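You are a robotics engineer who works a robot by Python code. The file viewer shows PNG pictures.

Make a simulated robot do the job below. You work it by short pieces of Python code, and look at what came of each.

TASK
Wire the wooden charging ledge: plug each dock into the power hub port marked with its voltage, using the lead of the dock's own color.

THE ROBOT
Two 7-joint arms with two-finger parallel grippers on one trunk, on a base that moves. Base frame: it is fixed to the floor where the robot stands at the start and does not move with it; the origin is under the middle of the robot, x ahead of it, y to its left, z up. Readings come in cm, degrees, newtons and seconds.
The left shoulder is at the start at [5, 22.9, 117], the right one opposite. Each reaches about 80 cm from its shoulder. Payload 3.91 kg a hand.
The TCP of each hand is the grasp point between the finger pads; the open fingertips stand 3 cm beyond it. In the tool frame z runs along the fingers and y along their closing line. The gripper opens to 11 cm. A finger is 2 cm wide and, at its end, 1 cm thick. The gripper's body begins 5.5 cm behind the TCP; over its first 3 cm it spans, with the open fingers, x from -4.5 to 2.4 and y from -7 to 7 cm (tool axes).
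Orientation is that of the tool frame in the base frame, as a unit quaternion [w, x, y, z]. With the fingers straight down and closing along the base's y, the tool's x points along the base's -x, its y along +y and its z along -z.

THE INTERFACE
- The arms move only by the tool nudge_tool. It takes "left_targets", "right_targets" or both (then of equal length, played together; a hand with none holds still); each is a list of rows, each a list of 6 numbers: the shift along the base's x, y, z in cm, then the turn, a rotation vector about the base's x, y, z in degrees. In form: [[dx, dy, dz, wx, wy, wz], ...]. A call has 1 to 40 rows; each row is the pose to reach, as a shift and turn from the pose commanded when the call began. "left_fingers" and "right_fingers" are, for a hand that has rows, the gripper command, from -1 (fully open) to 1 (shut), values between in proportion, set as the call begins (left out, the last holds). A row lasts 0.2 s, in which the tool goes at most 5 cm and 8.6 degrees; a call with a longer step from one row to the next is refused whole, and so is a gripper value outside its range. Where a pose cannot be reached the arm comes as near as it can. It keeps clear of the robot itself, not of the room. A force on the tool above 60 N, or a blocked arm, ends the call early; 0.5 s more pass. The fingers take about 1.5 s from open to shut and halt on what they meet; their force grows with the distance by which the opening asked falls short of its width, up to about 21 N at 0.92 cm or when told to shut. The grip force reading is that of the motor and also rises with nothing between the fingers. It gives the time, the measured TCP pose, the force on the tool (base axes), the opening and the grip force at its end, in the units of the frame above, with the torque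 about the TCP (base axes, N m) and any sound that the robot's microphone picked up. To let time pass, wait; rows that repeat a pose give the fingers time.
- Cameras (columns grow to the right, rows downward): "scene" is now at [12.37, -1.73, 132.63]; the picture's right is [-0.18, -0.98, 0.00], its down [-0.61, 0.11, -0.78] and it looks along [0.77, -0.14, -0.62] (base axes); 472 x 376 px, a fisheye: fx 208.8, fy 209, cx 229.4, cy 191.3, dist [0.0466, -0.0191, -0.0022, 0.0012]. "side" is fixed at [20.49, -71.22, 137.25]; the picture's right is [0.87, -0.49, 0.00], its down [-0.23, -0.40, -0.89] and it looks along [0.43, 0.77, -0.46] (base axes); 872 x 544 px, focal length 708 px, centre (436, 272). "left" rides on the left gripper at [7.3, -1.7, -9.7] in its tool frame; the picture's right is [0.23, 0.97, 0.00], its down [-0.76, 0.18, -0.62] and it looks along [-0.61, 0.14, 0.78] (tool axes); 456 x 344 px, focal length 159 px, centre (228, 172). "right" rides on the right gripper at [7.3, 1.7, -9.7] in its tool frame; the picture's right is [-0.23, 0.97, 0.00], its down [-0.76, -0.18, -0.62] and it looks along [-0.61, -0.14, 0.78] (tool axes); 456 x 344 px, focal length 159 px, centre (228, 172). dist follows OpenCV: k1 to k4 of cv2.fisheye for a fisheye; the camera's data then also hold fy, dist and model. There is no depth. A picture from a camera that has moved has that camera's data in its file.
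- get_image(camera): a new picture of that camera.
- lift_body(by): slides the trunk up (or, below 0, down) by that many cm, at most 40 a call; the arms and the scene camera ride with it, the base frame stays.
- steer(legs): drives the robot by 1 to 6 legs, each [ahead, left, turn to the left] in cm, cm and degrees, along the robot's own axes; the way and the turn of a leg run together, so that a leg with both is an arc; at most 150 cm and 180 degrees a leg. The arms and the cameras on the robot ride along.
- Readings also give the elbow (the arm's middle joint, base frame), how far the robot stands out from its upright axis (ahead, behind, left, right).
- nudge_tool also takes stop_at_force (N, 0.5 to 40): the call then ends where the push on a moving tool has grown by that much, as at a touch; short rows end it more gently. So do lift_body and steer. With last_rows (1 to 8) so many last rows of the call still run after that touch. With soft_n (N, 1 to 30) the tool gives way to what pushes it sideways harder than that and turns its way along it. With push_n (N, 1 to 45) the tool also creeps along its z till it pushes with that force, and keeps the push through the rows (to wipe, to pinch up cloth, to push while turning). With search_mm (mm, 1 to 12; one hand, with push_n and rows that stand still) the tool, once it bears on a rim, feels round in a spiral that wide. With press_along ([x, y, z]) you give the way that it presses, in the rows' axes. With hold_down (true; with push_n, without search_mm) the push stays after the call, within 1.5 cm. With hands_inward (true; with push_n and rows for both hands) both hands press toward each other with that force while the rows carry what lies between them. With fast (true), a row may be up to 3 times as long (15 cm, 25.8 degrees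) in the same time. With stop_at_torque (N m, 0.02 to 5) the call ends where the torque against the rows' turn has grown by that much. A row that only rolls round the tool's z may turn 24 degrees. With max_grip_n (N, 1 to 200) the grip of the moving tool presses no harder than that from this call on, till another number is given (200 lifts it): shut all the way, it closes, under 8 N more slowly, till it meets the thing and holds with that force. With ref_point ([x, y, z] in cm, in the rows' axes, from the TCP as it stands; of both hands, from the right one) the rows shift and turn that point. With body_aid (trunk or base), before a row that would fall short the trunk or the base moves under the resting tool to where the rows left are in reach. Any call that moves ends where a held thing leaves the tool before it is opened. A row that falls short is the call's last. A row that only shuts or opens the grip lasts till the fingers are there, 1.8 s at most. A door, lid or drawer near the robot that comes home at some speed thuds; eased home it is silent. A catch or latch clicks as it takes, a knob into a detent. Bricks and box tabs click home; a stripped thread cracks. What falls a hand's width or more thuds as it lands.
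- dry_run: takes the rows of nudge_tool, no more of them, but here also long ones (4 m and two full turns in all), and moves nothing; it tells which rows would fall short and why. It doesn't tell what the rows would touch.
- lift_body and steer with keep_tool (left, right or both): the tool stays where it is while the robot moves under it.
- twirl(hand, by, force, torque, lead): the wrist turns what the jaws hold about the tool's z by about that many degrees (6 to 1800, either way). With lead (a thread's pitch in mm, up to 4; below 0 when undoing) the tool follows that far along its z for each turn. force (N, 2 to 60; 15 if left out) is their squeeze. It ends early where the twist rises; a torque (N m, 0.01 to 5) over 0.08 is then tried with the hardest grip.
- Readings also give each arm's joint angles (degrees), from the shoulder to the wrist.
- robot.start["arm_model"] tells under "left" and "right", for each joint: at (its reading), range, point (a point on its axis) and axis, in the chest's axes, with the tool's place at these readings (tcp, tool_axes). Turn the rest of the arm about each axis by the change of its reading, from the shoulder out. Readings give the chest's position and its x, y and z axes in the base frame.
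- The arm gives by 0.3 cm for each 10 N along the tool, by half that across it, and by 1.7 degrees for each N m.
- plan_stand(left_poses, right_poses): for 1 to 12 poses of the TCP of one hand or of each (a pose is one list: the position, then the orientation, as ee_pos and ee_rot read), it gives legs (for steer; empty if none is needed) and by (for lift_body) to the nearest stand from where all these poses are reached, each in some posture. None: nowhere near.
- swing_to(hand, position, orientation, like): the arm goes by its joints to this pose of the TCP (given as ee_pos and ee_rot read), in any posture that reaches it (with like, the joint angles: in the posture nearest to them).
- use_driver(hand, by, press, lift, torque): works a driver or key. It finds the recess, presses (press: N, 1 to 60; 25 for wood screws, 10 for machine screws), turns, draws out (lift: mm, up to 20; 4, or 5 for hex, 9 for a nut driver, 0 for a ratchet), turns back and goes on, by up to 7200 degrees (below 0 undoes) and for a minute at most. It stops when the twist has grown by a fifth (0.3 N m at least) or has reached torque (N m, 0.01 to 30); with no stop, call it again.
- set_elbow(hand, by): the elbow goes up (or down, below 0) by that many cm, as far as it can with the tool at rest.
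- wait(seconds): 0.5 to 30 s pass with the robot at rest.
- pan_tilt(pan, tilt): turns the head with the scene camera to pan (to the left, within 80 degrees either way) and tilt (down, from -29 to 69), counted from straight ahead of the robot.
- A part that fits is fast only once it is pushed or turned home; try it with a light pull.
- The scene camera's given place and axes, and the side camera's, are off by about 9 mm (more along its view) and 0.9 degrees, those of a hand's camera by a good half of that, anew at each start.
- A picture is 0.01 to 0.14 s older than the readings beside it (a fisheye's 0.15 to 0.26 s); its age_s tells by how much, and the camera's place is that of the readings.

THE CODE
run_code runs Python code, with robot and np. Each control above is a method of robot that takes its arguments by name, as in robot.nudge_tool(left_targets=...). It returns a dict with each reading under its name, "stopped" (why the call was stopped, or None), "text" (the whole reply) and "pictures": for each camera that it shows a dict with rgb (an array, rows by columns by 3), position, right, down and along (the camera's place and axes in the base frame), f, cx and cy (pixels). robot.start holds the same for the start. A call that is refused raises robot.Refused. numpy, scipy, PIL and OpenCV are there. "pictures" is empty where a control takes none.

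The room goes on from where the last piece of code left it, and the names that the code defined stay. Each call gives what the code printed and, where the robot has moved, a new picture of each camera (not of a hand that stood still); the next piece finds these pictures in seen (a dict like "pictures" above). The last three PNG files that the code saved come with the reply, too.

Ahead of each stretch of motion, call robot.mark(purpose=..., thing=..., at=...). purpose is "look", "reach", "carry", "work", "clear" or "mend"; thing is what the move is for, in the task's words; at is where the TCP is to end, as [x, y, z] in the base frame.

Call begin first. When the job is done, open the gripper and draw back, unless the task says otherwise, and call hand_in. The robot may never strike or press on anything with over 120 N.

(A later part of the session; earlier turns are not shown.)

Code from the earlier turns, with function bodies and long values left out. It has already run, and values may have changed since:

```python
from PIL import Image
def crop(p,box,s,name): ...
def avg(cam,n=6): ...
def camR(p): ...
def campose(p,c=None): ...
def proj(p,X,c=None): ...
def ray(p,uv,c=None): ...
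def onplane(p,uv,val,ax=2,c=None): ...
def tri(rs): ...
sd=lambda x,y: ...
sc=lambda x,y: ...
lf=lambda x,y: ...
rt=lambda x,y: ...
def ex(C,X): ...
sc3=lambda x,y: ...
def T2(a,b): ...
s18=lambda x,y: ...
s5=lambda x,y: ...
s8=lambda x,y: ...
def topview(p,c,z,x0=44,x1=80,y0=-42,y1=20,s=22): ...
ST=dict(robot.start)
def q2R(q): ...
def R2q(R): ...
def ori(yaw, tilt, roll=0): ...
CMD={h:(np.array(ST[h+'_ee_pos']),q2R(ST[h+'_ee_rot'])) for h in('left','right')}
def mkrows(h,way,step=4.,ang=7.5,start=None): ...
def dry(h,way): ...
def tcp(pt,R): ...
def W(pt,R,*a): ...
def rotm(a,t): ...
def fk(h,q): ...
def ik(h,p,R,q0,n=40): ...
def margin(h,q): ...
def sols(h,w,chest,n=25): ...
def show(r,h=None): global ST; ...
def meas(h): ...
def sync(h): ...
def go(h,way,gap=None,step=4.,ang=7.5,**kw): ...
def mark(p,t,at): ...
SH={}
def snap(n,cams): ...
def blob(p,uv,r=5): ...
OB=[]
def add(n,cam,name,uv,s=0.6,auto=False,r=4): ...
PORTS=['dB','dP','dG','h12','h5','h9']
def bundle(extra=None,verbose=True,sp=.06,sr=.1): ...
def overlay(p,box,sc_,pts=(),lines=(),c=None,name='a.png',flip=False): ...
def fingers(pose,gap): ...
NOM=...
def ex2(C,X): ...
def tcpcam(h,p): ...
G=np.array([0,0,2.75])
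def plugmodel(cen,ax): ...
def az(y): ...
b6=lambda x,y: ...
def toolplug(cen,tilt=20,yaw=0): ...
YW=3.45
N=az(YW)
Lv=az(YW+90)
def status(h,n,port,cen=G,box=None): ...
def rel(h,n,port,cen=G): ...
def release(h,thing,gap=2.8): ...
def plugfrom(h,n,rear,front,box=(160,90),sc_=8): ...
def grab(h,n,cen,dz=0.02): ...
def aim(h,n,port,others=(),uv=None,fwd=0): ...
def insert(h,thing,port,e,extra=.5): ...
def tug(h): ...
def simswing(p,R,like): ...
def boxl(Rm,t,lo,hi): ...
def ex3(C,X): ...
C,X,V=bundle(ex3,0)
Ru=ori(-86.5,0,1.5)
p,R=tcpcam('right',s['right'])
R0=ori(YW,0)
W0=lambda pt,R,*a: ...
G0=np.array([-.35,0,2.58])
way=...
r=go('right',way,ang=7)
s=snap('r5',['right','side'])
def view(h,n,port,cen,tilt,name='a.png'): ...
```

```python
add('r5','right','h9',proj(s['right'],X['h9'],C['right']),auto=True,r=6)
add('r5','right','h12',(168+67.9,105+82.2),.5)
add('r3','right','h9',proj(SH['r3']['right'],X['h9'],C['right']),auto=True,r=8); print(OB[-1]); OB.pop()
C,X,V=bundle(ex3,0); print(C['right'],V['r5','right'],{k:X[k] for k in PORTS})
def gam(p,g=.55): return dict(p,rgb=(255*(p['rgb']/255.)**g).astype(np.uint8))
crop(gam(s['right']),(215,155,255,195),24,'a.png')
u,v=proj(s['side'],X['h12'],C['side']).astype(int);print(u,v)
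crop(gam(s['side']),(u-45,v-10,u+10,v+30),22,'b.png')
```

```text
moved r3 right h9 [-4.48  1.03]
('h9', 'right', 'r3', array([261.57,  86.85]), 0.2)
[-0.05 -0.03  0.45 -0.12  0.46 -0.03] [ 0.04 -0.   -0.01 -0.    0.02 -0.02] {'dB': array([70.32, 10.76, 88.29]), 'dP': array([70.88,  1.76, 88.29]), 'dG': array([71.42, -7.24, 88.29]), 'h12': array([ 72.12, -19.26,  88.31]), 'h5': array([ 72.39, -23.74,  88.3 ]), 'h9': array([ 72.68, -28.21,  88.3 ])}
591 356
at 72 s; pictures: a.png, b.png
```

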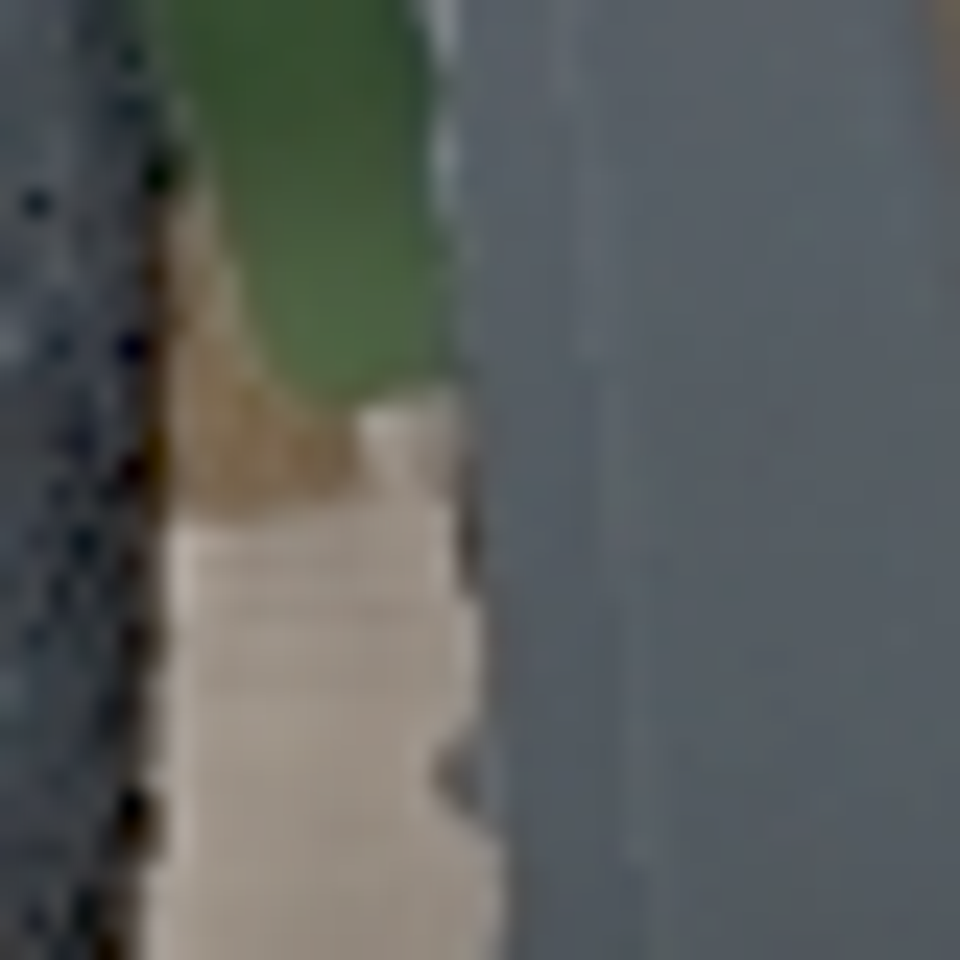

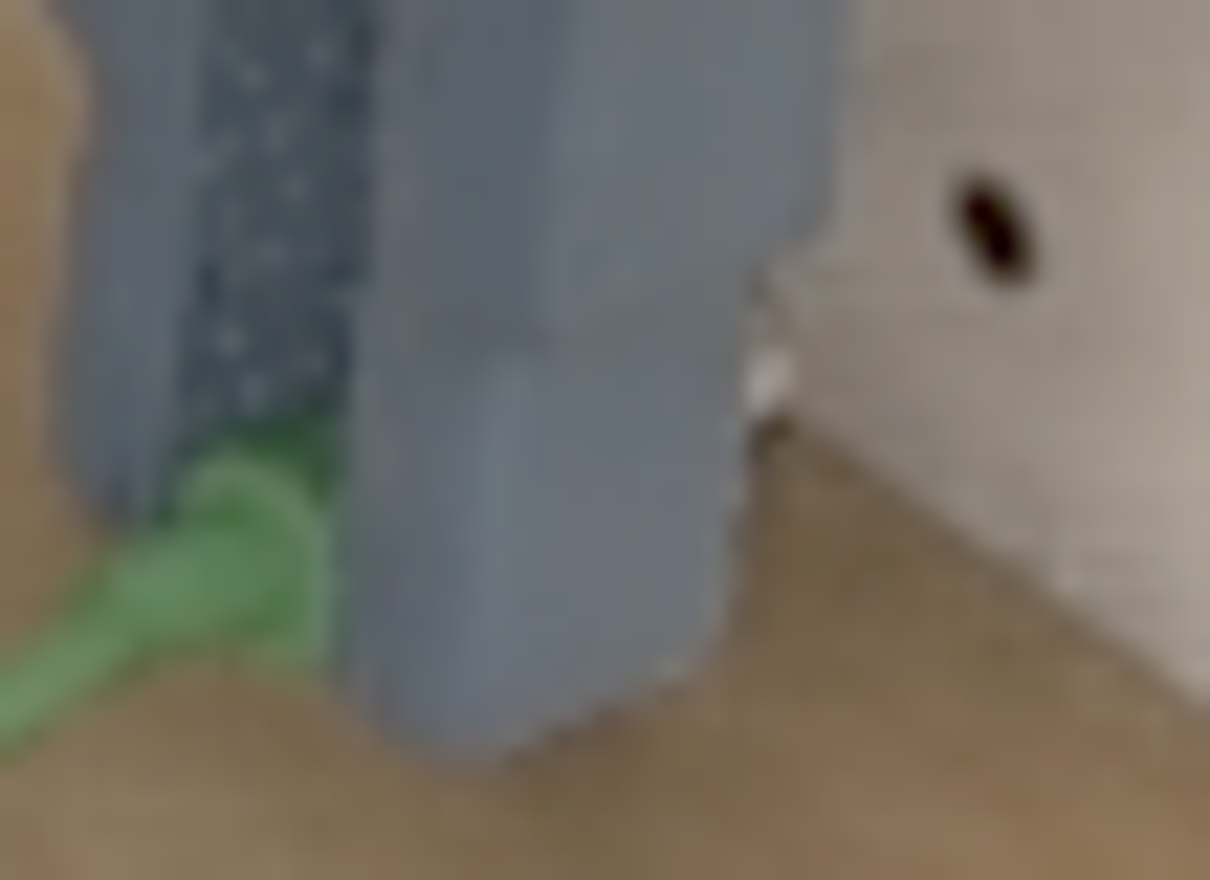

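```python
cr=C['right']+V['r5','right']
def T3(a,b): 
    P_,e=tri([ray(s['right'],a,cr),ray(s['side'],b,C['side'])]); return P_,round(e[0],2)
loc=lambda d:np.array([d@N,d@Lv,d[2]])
tip,e1=T3((215+440/24,155+475/24),(546+772/22,346+385/22))
rear,e2=T3((225,142),(546+250/22,346+565/22))
port,e3=T3((215+500/24,155+775/24),(546+992/22,346+230/22))
print(loc(tip-port),loc(rear-port),e1,e2,e3,loc(port-X['h12']))
for uv,z in[((215+440/24,155+475/24),88.2),((225,142),88.3),((215+500/24,155+775/24),88.31)]: print(loc(onplane(s['right'],uv,z,2,cr)-X['h12']))
```

```text
[-1.44  0.05 -0.44] [-5.18  0.11 -0.27] 0.1 0.06 0.02 [-0.07 -0.04  0.09]
[-1.58  0.02 -0.11]
[-5.28  0.07 -0.01]
[ 0.03 -0.06  0.  ]
at 72 s; pictures: none, as the robot has not moved
```

```python
p,R=tcpcam('right',s['right']); print(p,s['pose']['right'][0],fk('right',ST['right_joint angles'])[0]+ST['chest position'])
overlay(gam(s['side']),(u-45,v-10,u+10,v+30),22,[X['h12']],fingers((p,R),1.18)+[p+R.apply(L) for L in toolplug(G0,0)]+[p+R.apply([[1,-1.59,3],[-1,-1.59,3],[-1,-1.59,1]])],C['side'],'b.png')
s4=SH['r4']; p,R=tcpcam('right',s4['right'])
overlay(gam(s4['side']),(635,425,690,465),22,[],fingers((p,R),1.18)+[p+R.apply(L) for L in toolplug(G0,0)]+[p+R.apply([[1,-1.59,3],[-1,-1.59,3],[-1,-1.59,1]])],C['side'],'a.png');
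```

```text
[ 67.83 -19.5   90.8 ] [ 67.93 -19.47  90.89] [ 67.88 -19.37  90.84]
at 72 s; pictures: b.png, a.png
```

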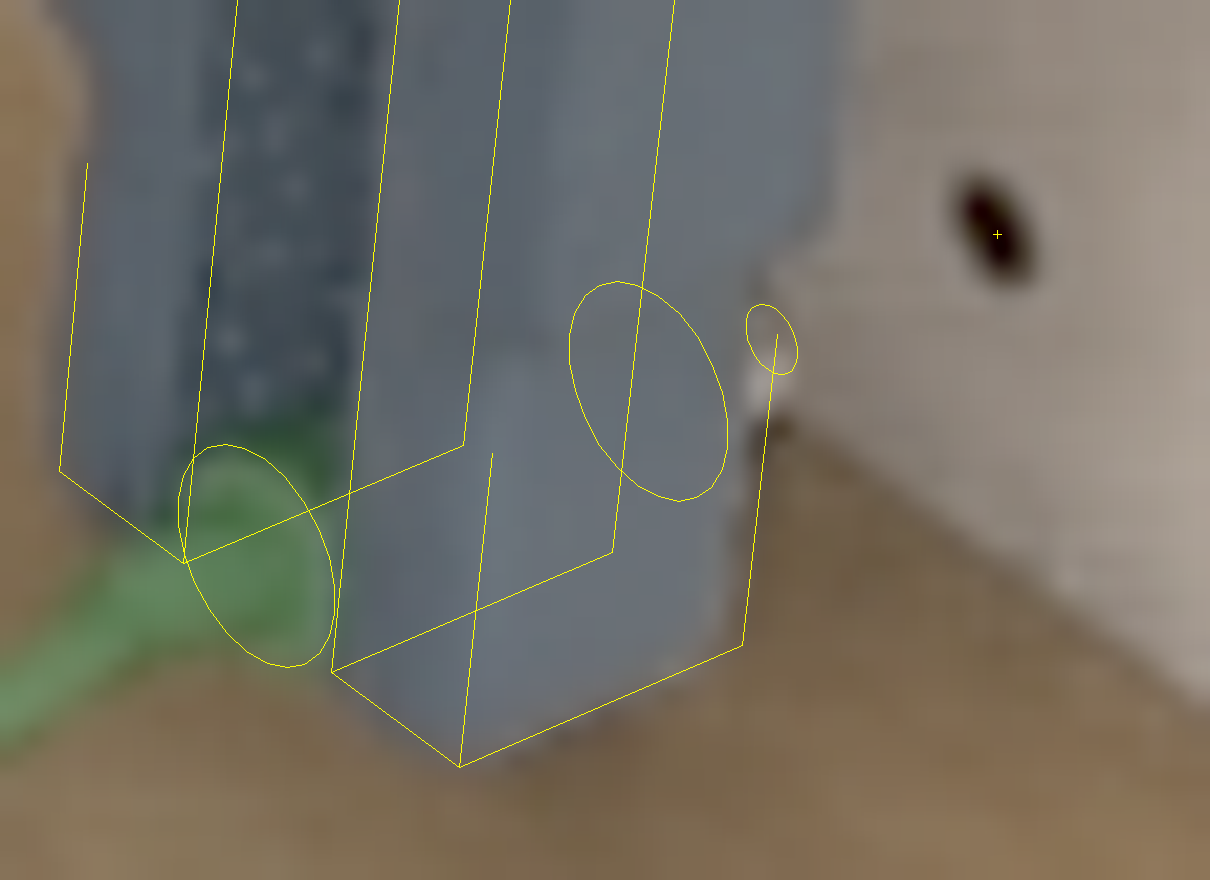

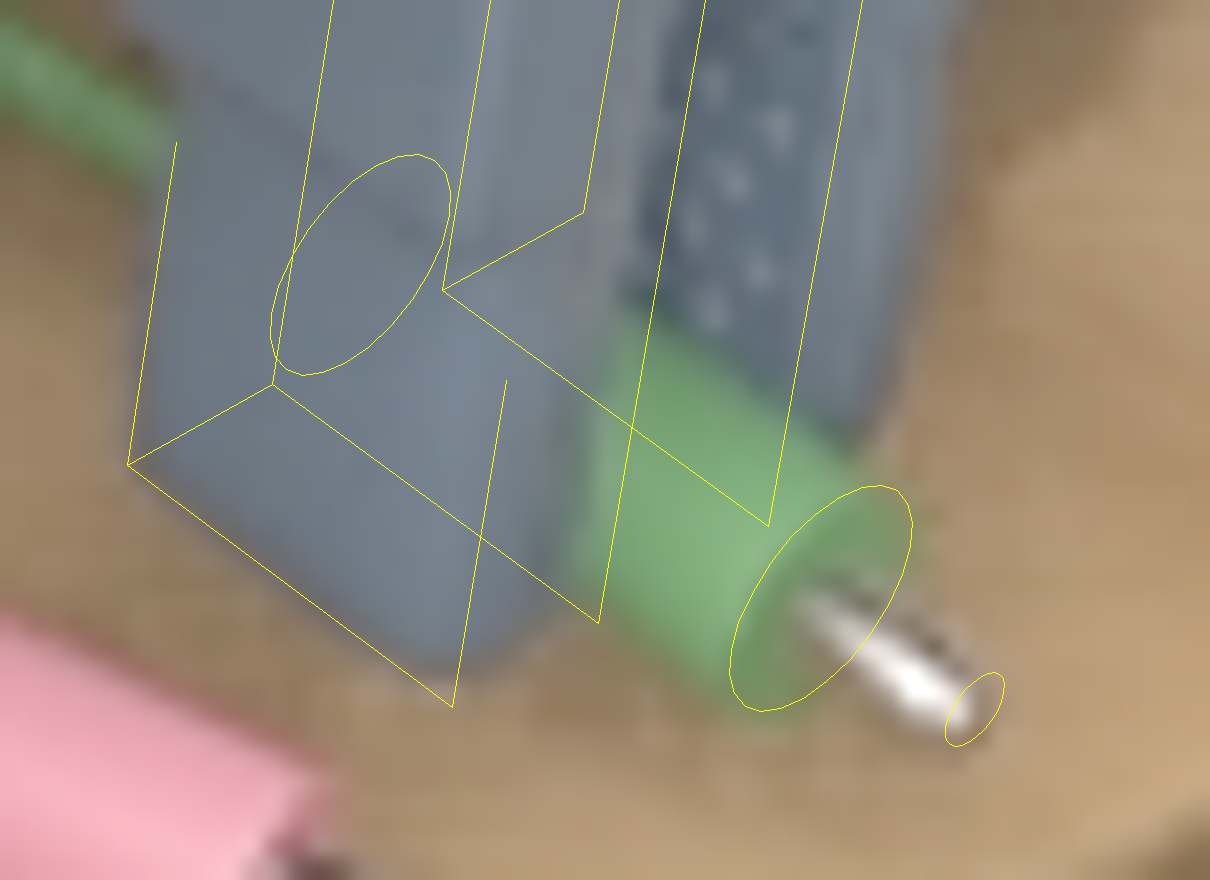

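```python
def insert(h,thing,port,e,extra=.4,stop=15):
    p0,Rc=CMD[h]; p0=p0-e[1]*Lv-[0,0,e[2]]
    mark('work',thing,p0+(-e[0]+.95)*N)
    return go(h,[(p0+(-e[0]-.3)*N,Rc,.48),(p0+(-e[0]+.95+extra)*N,Rc,.17)],stop_at_force=stop)
r=insert('right','green lead into the hub 12 V port','h12',[-1.6,.04,-.14],stop=13)
s=snap('r6',['right','side']); view('right','r6','h12',G0,0)
for p,R in(tcpcam('right',s['right']),s['pose']['right']): print(loc(p+R.apply(G0+[-2.3,0,0])-X['h12']))
```

```text
time_s: 75.0
right_ee_pos: [70.31, -19.31, 91.01]
right_ee_rot: [-0.006, -0.03, 1.0, -0.001]
right_wrist_force: [-8.1, 0.4, -0.3]
right_wrist_torque: [-0.03, 0.16, 0.02]
right_finger_gap: 1.18
right_finger_force: 20.9
right_joint angles: [84.4, 10.8, -93.4, 39.2, -89.8, 83.7, -154.9]
right_elbow: [43.29, -31.81, 113.71]
right joints allow a turn about the tool's z of: [320.0, -10.0]
robot x, y, heading: [7.94, -4.8, 0.4]
chest position: [7.86, -4.9, 116.73]
heard: snap
err [-0.41  0.05 -0.02] [-0.14  0.68 -0.01]
[ 0.87  0.1  -0.05]
[0.81 0.05 0.09]
at 75 s; pictures: scene, right, side, a.png, b.png
```

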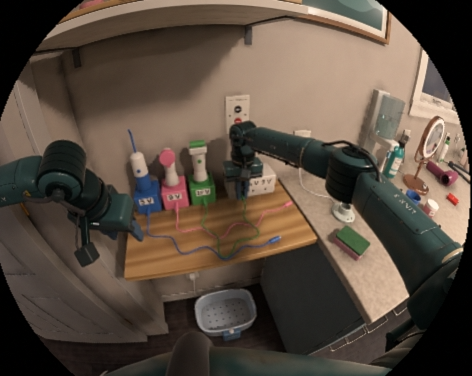

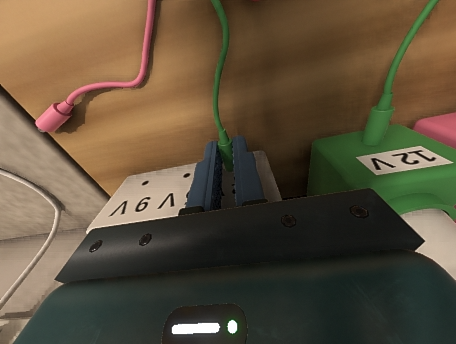

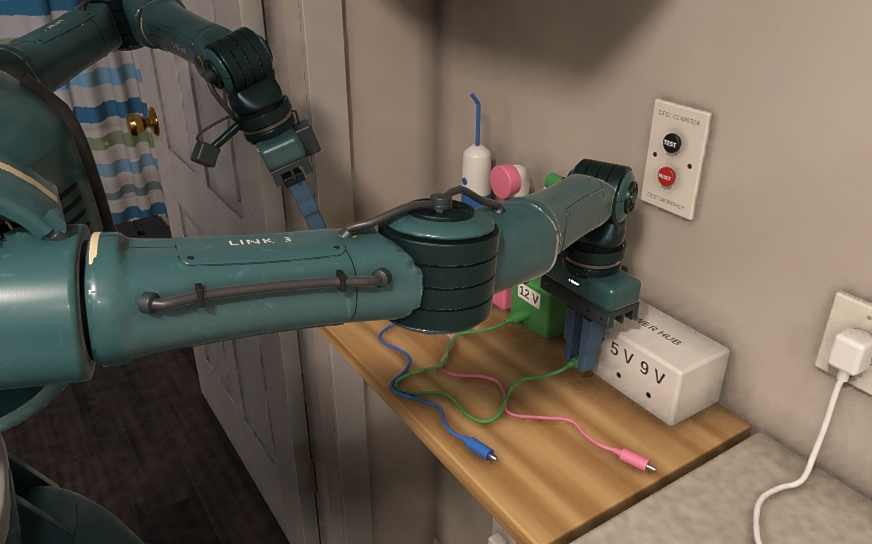

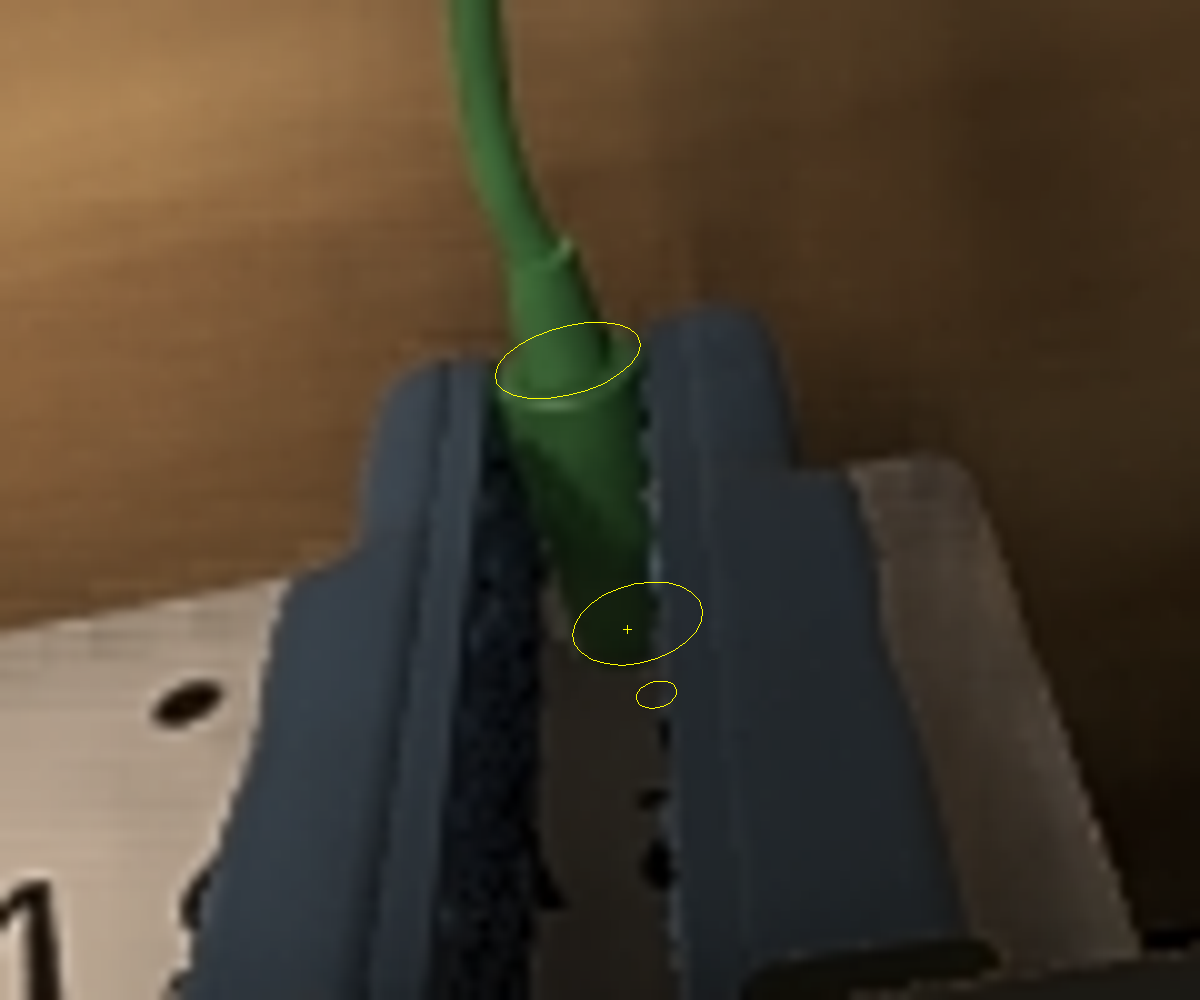

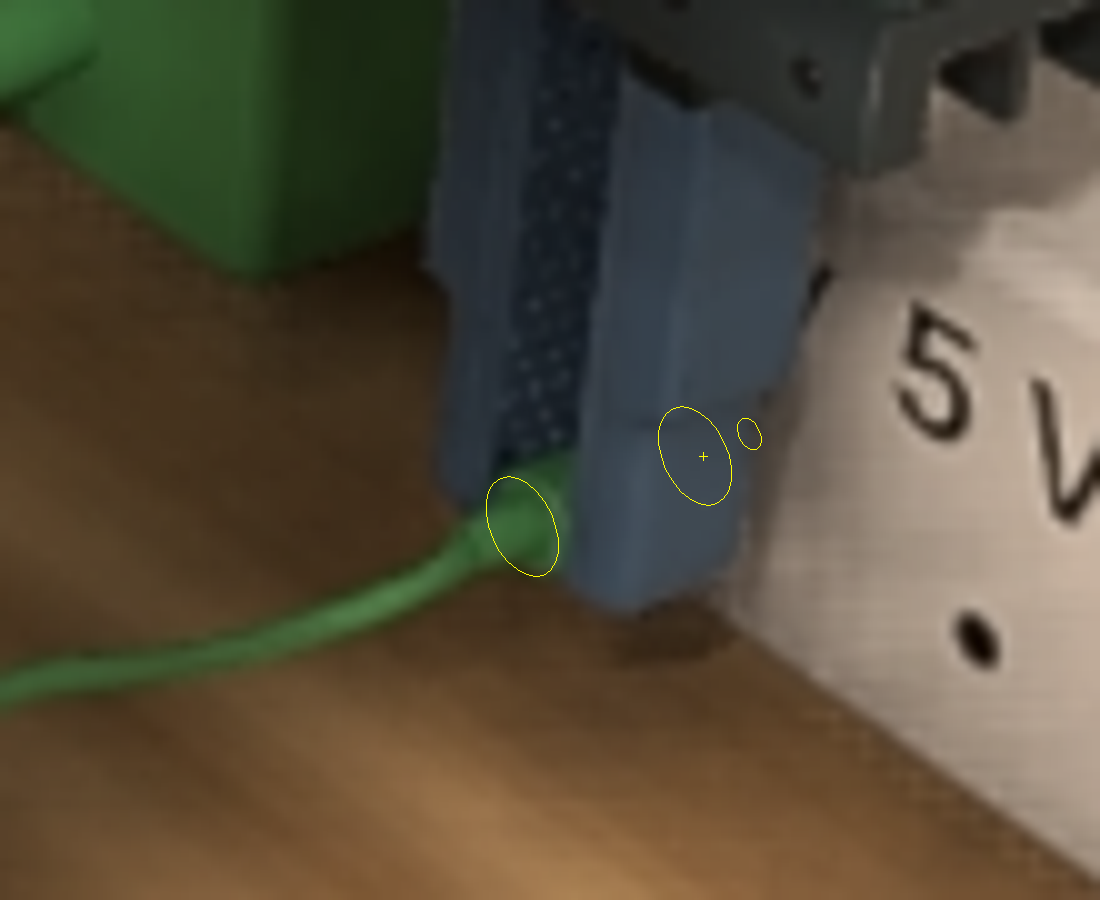

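```python
pull,mv=tug('right')
s=snap('r7',['right','side','left'])
Image.fromarray(topview(s['side'],C['side'],86.6,46,74,-38,-8,42)).save('a.png')
```

```text
time_s: 75.9
right_ee_pos: [70.28, -19.32, 90.98]
right_ee_rot: [0.0, -0.03, 1.0, 0.0]
right_wrist_force: [3.2, 2.7, -1.2]
right_mean force: [2.16, 1.69, -0.89]
right_wrist_torque: [0.02, -0.05, 0.07]
right_finger_gap: 1.18
right_finger_force: 21.0
right_joint angles: [84.5, 12.2, -93.5, 42.0, -90.2, 82.8, -153.5]
right_elbow: [43.35, -32.59, 113.7]
right joints allow a turn about the tool's z of: [320.0, -10.0]
robot x, y, heading: [7.95, -4.8, 0.4]
chest position: [8.05, -4.91, 116.76]
err [ 0.04  0.06 -0.05] [ 0.    0.   -0.01]
pull 2.257785357732808 moved -0.03054740559232891
at 76 s; pictures: scene, side, a.png
```

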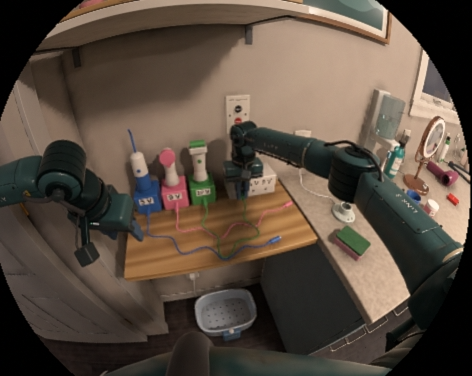

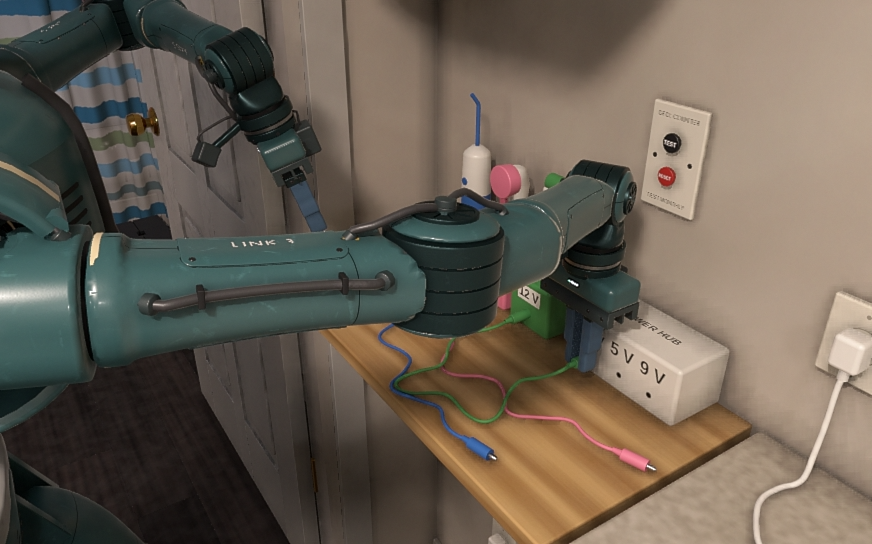

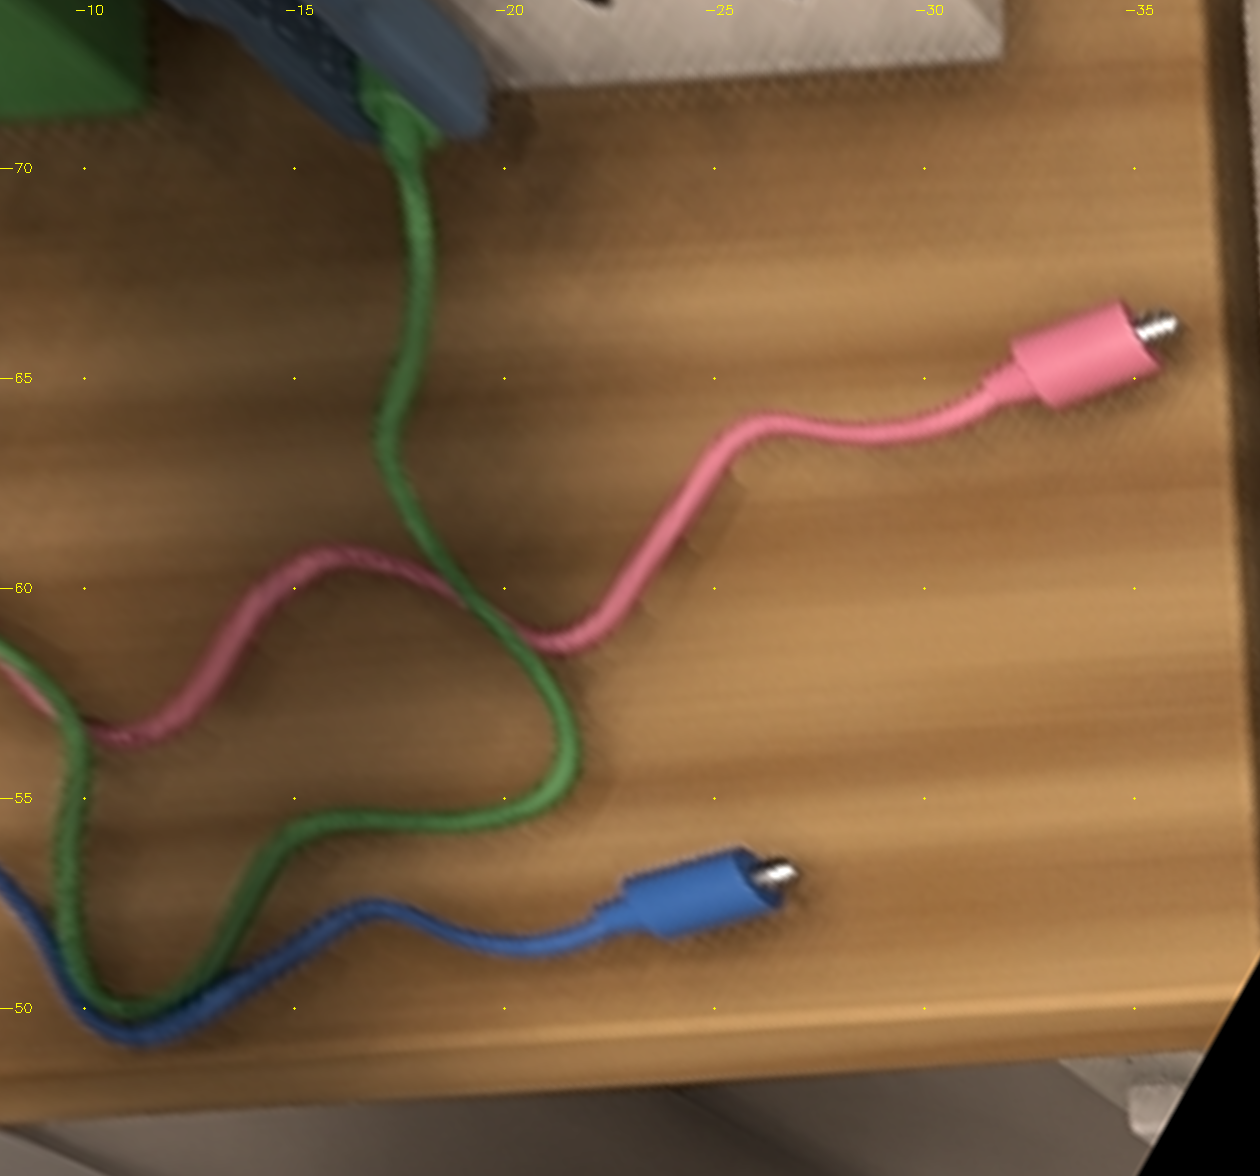

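```python
release('right','green lead at the hub')
G=np.array([0,0,2.62]); TL=10; R2=ori(YW,TL); AXT=np.array([-np.cos(np.radians(TL)),0,np.sin(np.radians(TL))])
R1=ori(-76,TL); pk=np.array([52.73,-24.72,86.6])
mark('reach','blue lead, plug for the hub',tcp(pk,R1))
r=go('right',[W([60,-22,92],ori(-36,6)),W(pk+[0,.15,2.3],R1)],ang=7)
s=snap('s1',['right','side'])
print(tcpcam('right',s['right'])[0]+R1.apply(G)-pk)
overlay(gam(s['right'],.7),(160,80,300,200),8,[],plugmodel(pk,az(-76)),C['right']);
```

```text
time_s: 77.8
right_ee_pos: [68.08, -19.48, 93.88]
right_ee_rot: [0.001, -0.03, 1.0, 0.0]
right_wrist_force: [0.2, -0.3, 0.8]
right_wrist_torque: [-0.01, 0.02, 0.01]
right_finger_gap: 2.78
right_finger_force: 0.1
right_joint angles: [87.5, 18.4, -93.1, 55.1, -89.9, 85.3, -146.8]
right_elbow: [42.9, -35.7, 115.43]
right joints allow a turn about the tool's z of: [320.0, -20.0]
robot x, y, heading: [7.94, -4.8, 0.4]
chest position: [8.01, -4.93, 116.76]
err [-0.17  0.03 -0.15] [ 0.   -0.11 -0.01]
time_s: 80.6
right_ee_pos: [52.52, -24.13, 91.59]
right_ee_rot: [0.069, 0.614, 0.785, -0.055]
right_wrist_force: [-0.4, 0.6, -1.1]
right_wrist_torque: [-0.05, -0.01, -0.03]
right_finger_gap: 2.78
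right_finger_force: 0.0
right_joint angles: [86.4, 41.4, -97.9, 105.8, -101.8, 88.9, -38.4]
right_elbow: [37.38, -47.12, 115.0]
right joints allow a turn about the tool's z of: [210.0, -130.0]
robot x, y, heading: [7.94, -4.8, 0.4]
chest position: [7.95, -4.95, 117.02]
err [-0.1  -0.    0.11] [-0.14  0.06 -0.07]
[-0.08  0.01  2.45]
at 81 s; pictures: scene, right, side, a.png
```

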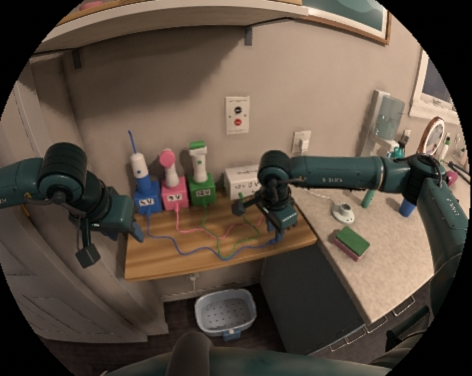

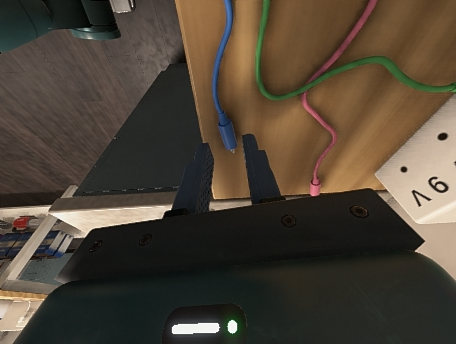

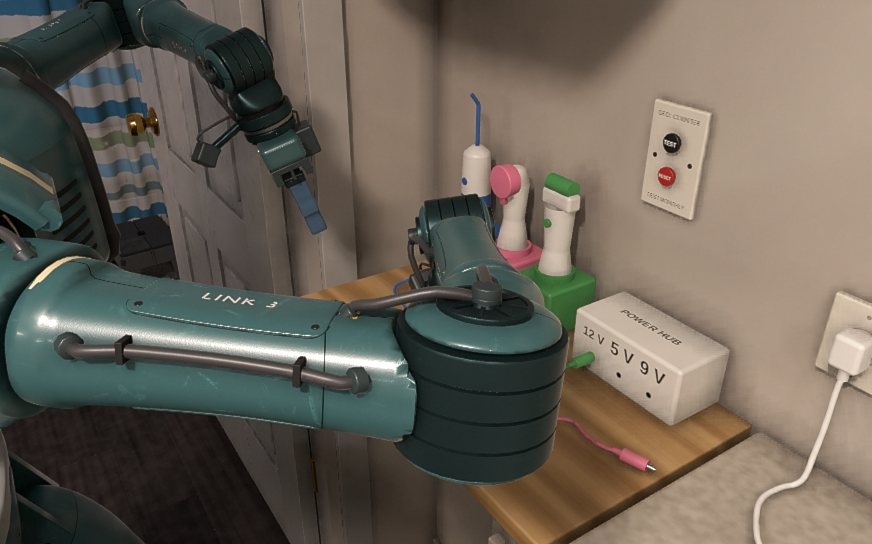

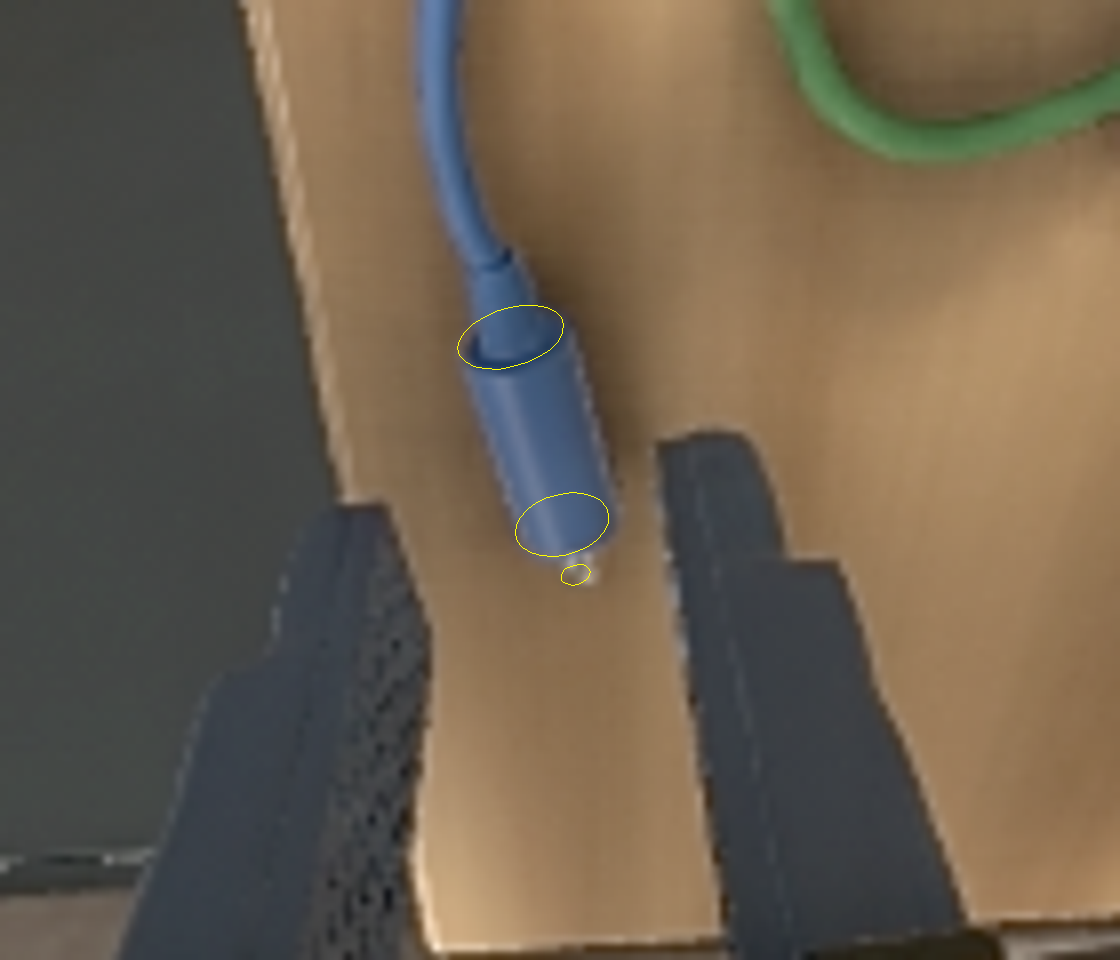

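```python
cen=plugfrom('right','s1',(517,341),(568,526),(160,80))
grab('right','s1',cen-.15*az(-76))
s=snap('s2',['right'])
overlay(gam(dict(NOM['right'],rgb=s['right']['rgb']),.7),(168,105,288,205),10,[],toolplug(G+.15*AXT,TL),C['right'],'c.png')
print('z at pick',tcpcam('right',s['right'])[0][2]+R1.apply(G)[2],s['pose']['right'][0][2]+R1.apply(G)[2])
assert 1.0<ST['right_finger_gap']<1.3
mark('carry','blue lead to the hub 5 V port',tcp(X['h5']-1.5*N,R2))
r=go('right',[W([53.5,-24.5,93],ori(-70,TL),2),W([60,-24.3,94],ori(-30,TL)),W(X['h5']-6*N+[0,0,1],ori(0,TL)),W(X['h5']-4.15*N,R2,1)],ang=7)
s=snap('s3',['right','side']); view('right','s3','h5',G+.15*AXT,TL); aim('right','s3','h5',['h9'],fwd=.15)
```

```text
plug [ 52.81 -24.77  86.6 ] len 2.7807851281606917 yaw -75.6840724817354
shift [ 0.12  0.1  -2.41]
time_s: 81.9
right_ee_pos: [52.65, -23.89, 89.1]
right_ee_rot: [0.069, 0.611, 0.786, -0.054]
right_wrist_force: [0.5, 0.4, 0.2]
right_wrist_torque: [0.01, -0.05, -0.03]
right_finger_gap: 2.78
right_finger_force: 0.1
right_joint angles: [83.9, 40.4, -99.1, 104.0, -104.2, 86.5, -38.6]
right_elbow: [37.67, -46.47, 114.13]
right joints allow a turn about the tool's z of: [220.0, -130.0]
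robot x, y, heading: [7.94, -4.8, 0.4]
chest position: [7.95, -4.95, 117.02]
err [-0.09  0.14  0.03] [-0.07  0.02  0.28]
time_s: 83.1
right_ee_pos: [52.65, -23.88, 89.09]
right_ee_rot: [0.069, 0.611, 0.786, -0.054]
right_wrist_force: [0.7, -0.3, 0.1]
right_mean force: [-0.15, -0.21, -0.16]
right_wrist_torque: [0.01, 0.01, -0.01]
right_finger_gap: 1.17
right_finger_force: 20.9
right_joint angles: [83.9, 40.4, -99.1, 104.0, -104.2, 86.5, -38.6]
right_elbow: [37.67, -46.47, 114.13]
right joints allow a turn about the tool's z of: [220.0, -130.0]
robot x, y, heading: [7.94, -4.8, 0.4]
chest position: [7.95, -4.95, 117.02]
err [-0.09  0.15  0.02] [-0.07  0.02  0.28]
z at pick 86.38746702005564 86.50980368710802
time_s: 87.0
right_ee_pos: [67.61, -24.07, 90.91]
right_ee_rot: [0.089, -0.031, 0.996, 0.002]
right_wrist_force: [0.5, -0.1, 0.4]
right_wrist_torque: [-0.01, 0.02, 0.02]
right_finger_gap: 1.17
right_finger_force: 21.0
right_joint angles: [84.3, 30.8, -94.7, 71.0, -98.7, 73.2, -141.5]
right_elbow: [40.2, -42.15, 114.14]
right joints allow a turn about the tool's z of: [320.0, -30.0]
robot x, y, heading: [7.94, -4.8, 0.4]
chest position: [7.96, -4.95, 117.02]
err [-0.18 -0.06  0.03] [-0.07 -0.21  0.11]
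h9 [-1.94 -0.78 -0.74]
reading [-1.88 -0.04  0.04]
at 87 s; pictures: scene, right, side, c.png, a.png, b.png
```

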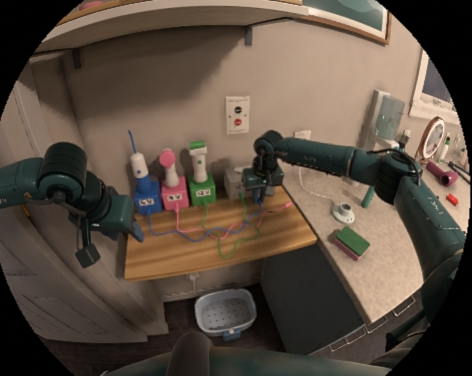

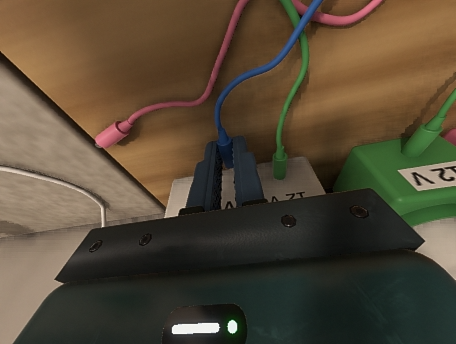

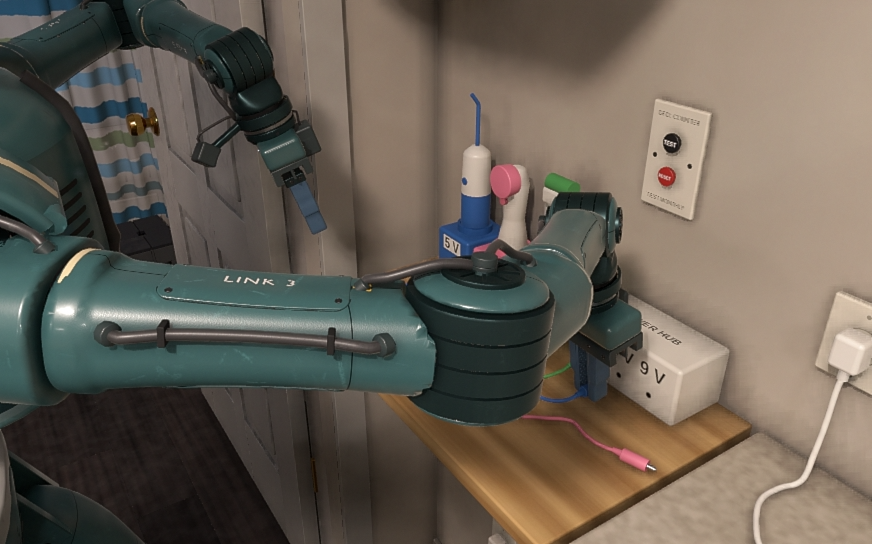

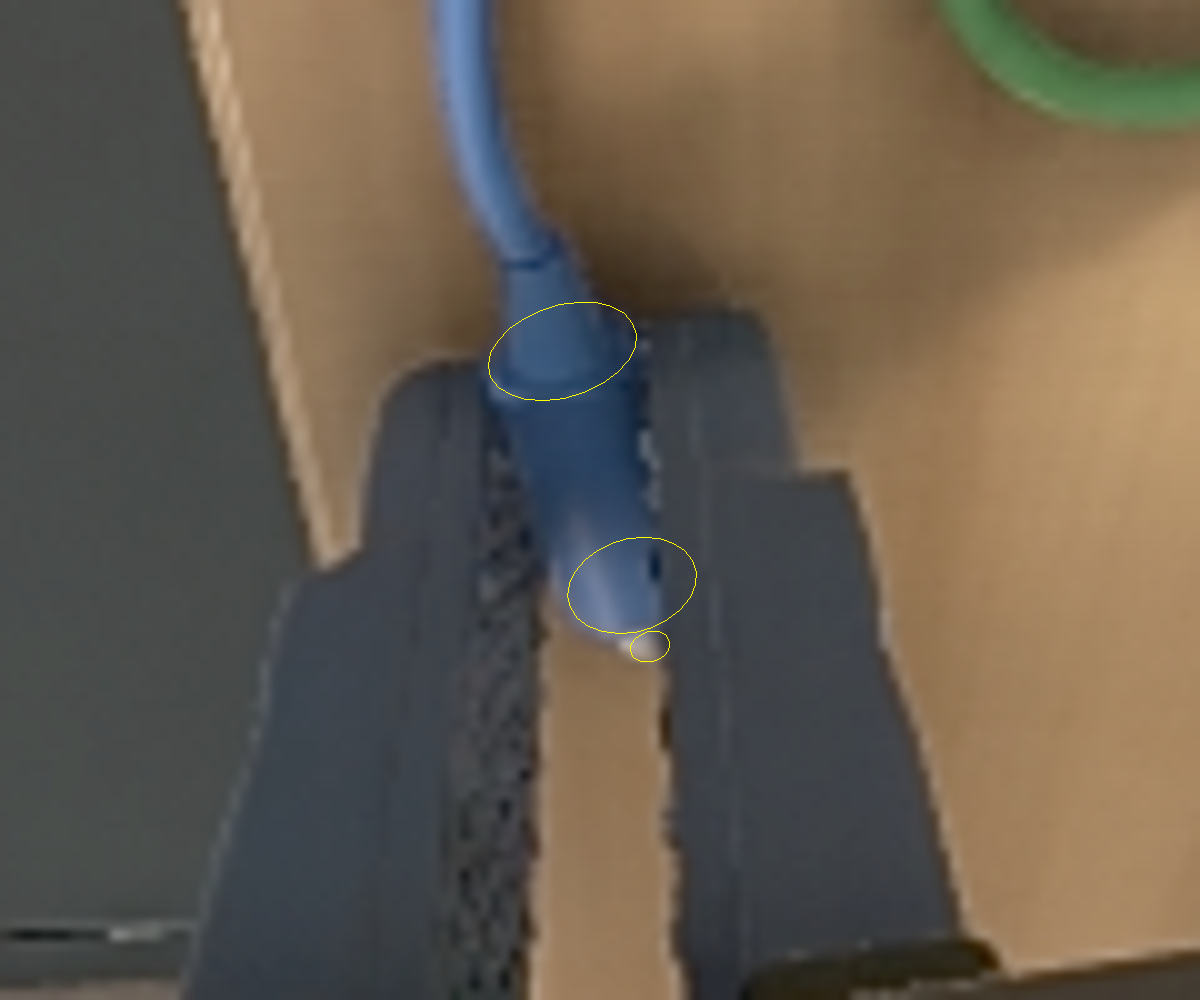

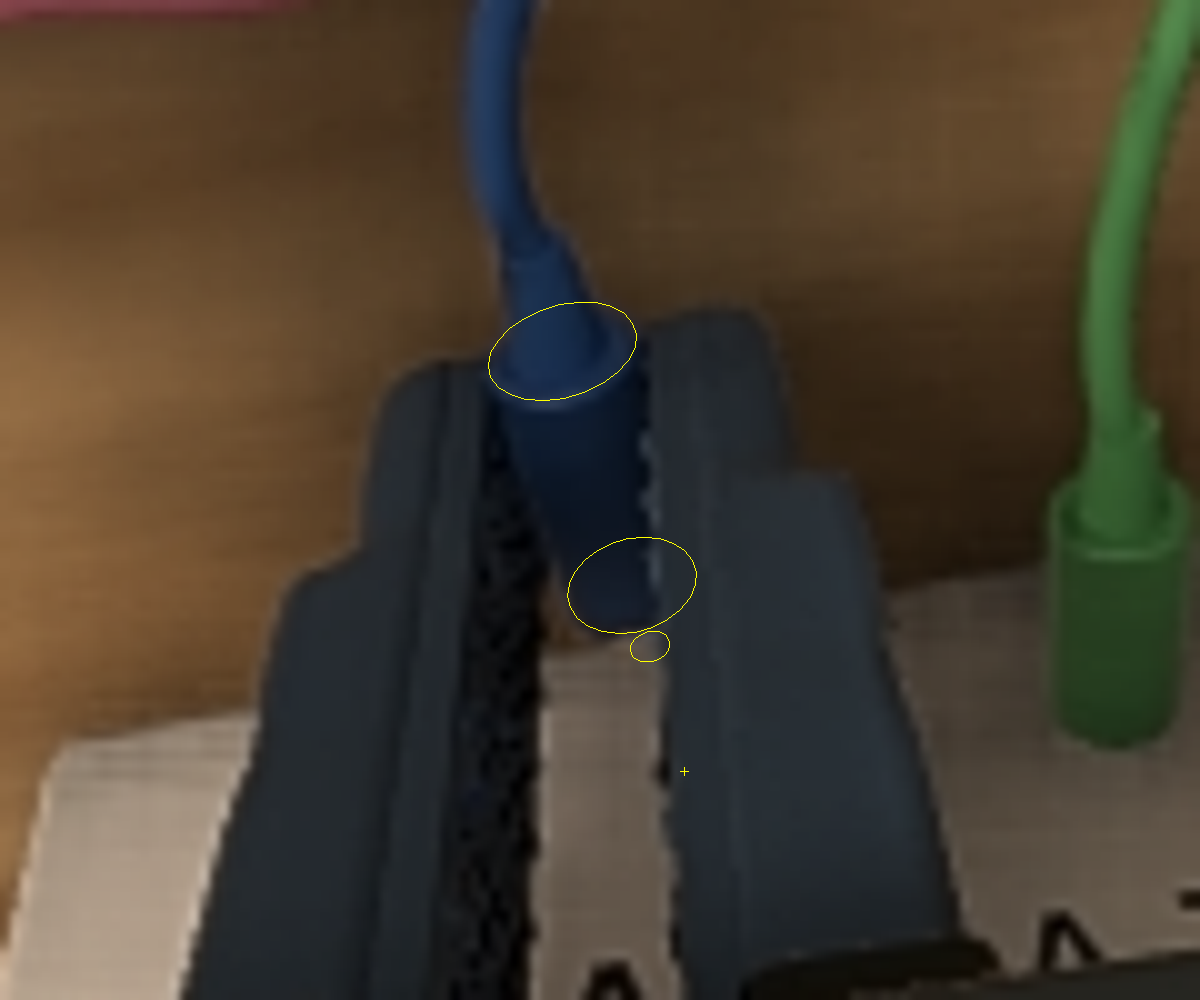

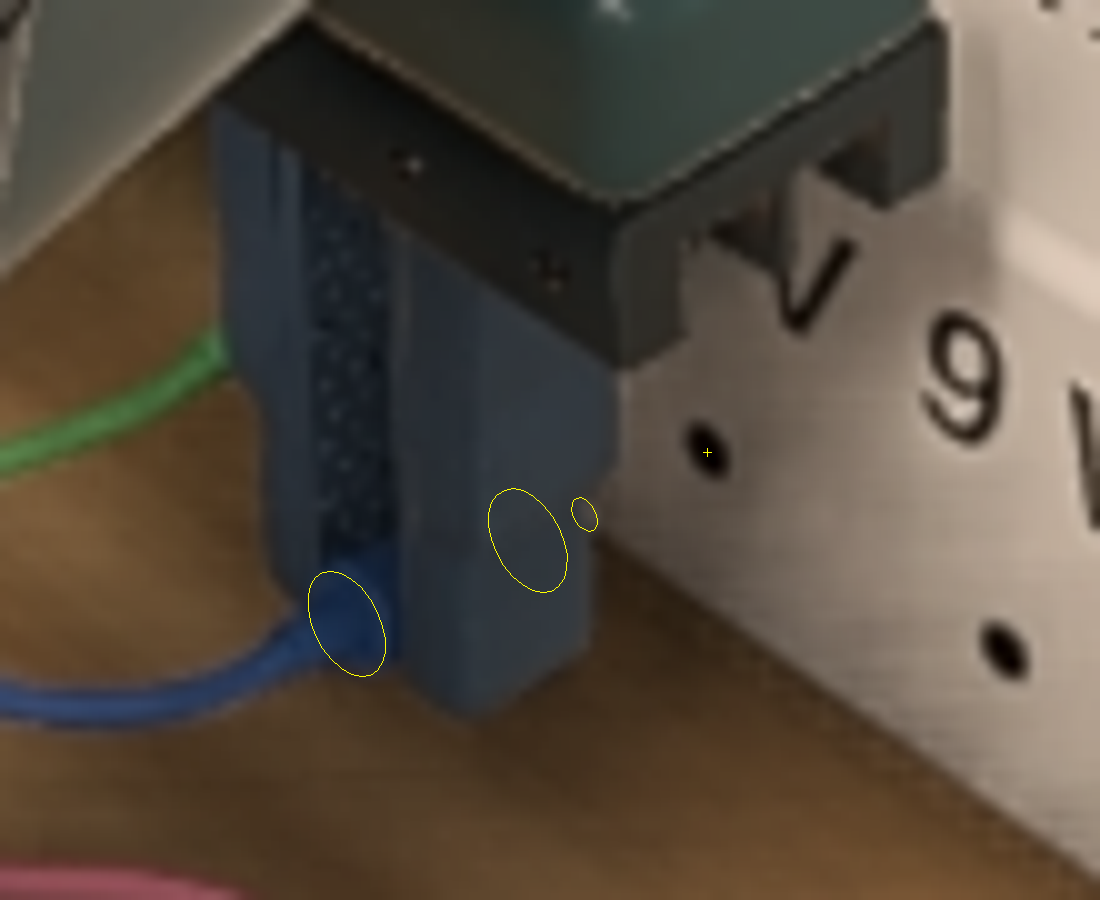

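```python
e=aim('right','s3','h5',[],(685,772),.2)
assert abs(e[1])<.15 and abs(e[2])<.15
r=insert('right','blue lead into the hub 5 V port','h5',[-1.88,.5*(e[1]-.04)-.08,.5*(e[2]+.04)+.04],stop=13)
s=snap('s4',['right','side']); view('right','s4','h5',G+.2*AXT,TL)
for p,R in(tcpcam('right',s['right']),s['pose']['right']): print(loc(p+R.apply(G+2.5*AXT)-X['h5']))
```

```text
h5 [-1.89  0.   -0.12]
reading [-1.83 -0.04  0.04]
time_s: 90.3
right_ee_pos: [70.49, -23.69, 90.93]
right_ee_rot: [0.083, -0.031, 0.996, 0.001]
right_wrist_force: [-13.3, -1.9, 1.5]
right_wrist_torque: [-0.02, 0.21, -0.05]
right_finger_gap: 1.17
right_finger_force: 21.0
right_joint angles: [84.0, 24.5, -93.7, 58.3, -96.6, 73.9, -148.4]
right_elbow: [41.72, -38.82, 113.8]
right joints allow a turn about the tool's z of: [320.0, -20.0]
robot x, y, heading: [7.93, -4.8, 0.4]
chest position: [7.73, -4.97, 116.86]
heard: snap
err [-0.52  0.03  0.05] [-0.21  0.47  0.1 ]
[ 0.97  0.13 -0.05]
[1.04 0.16 0.02]
at 90 s; pictures: scene, right, side, a.png, b.png
```

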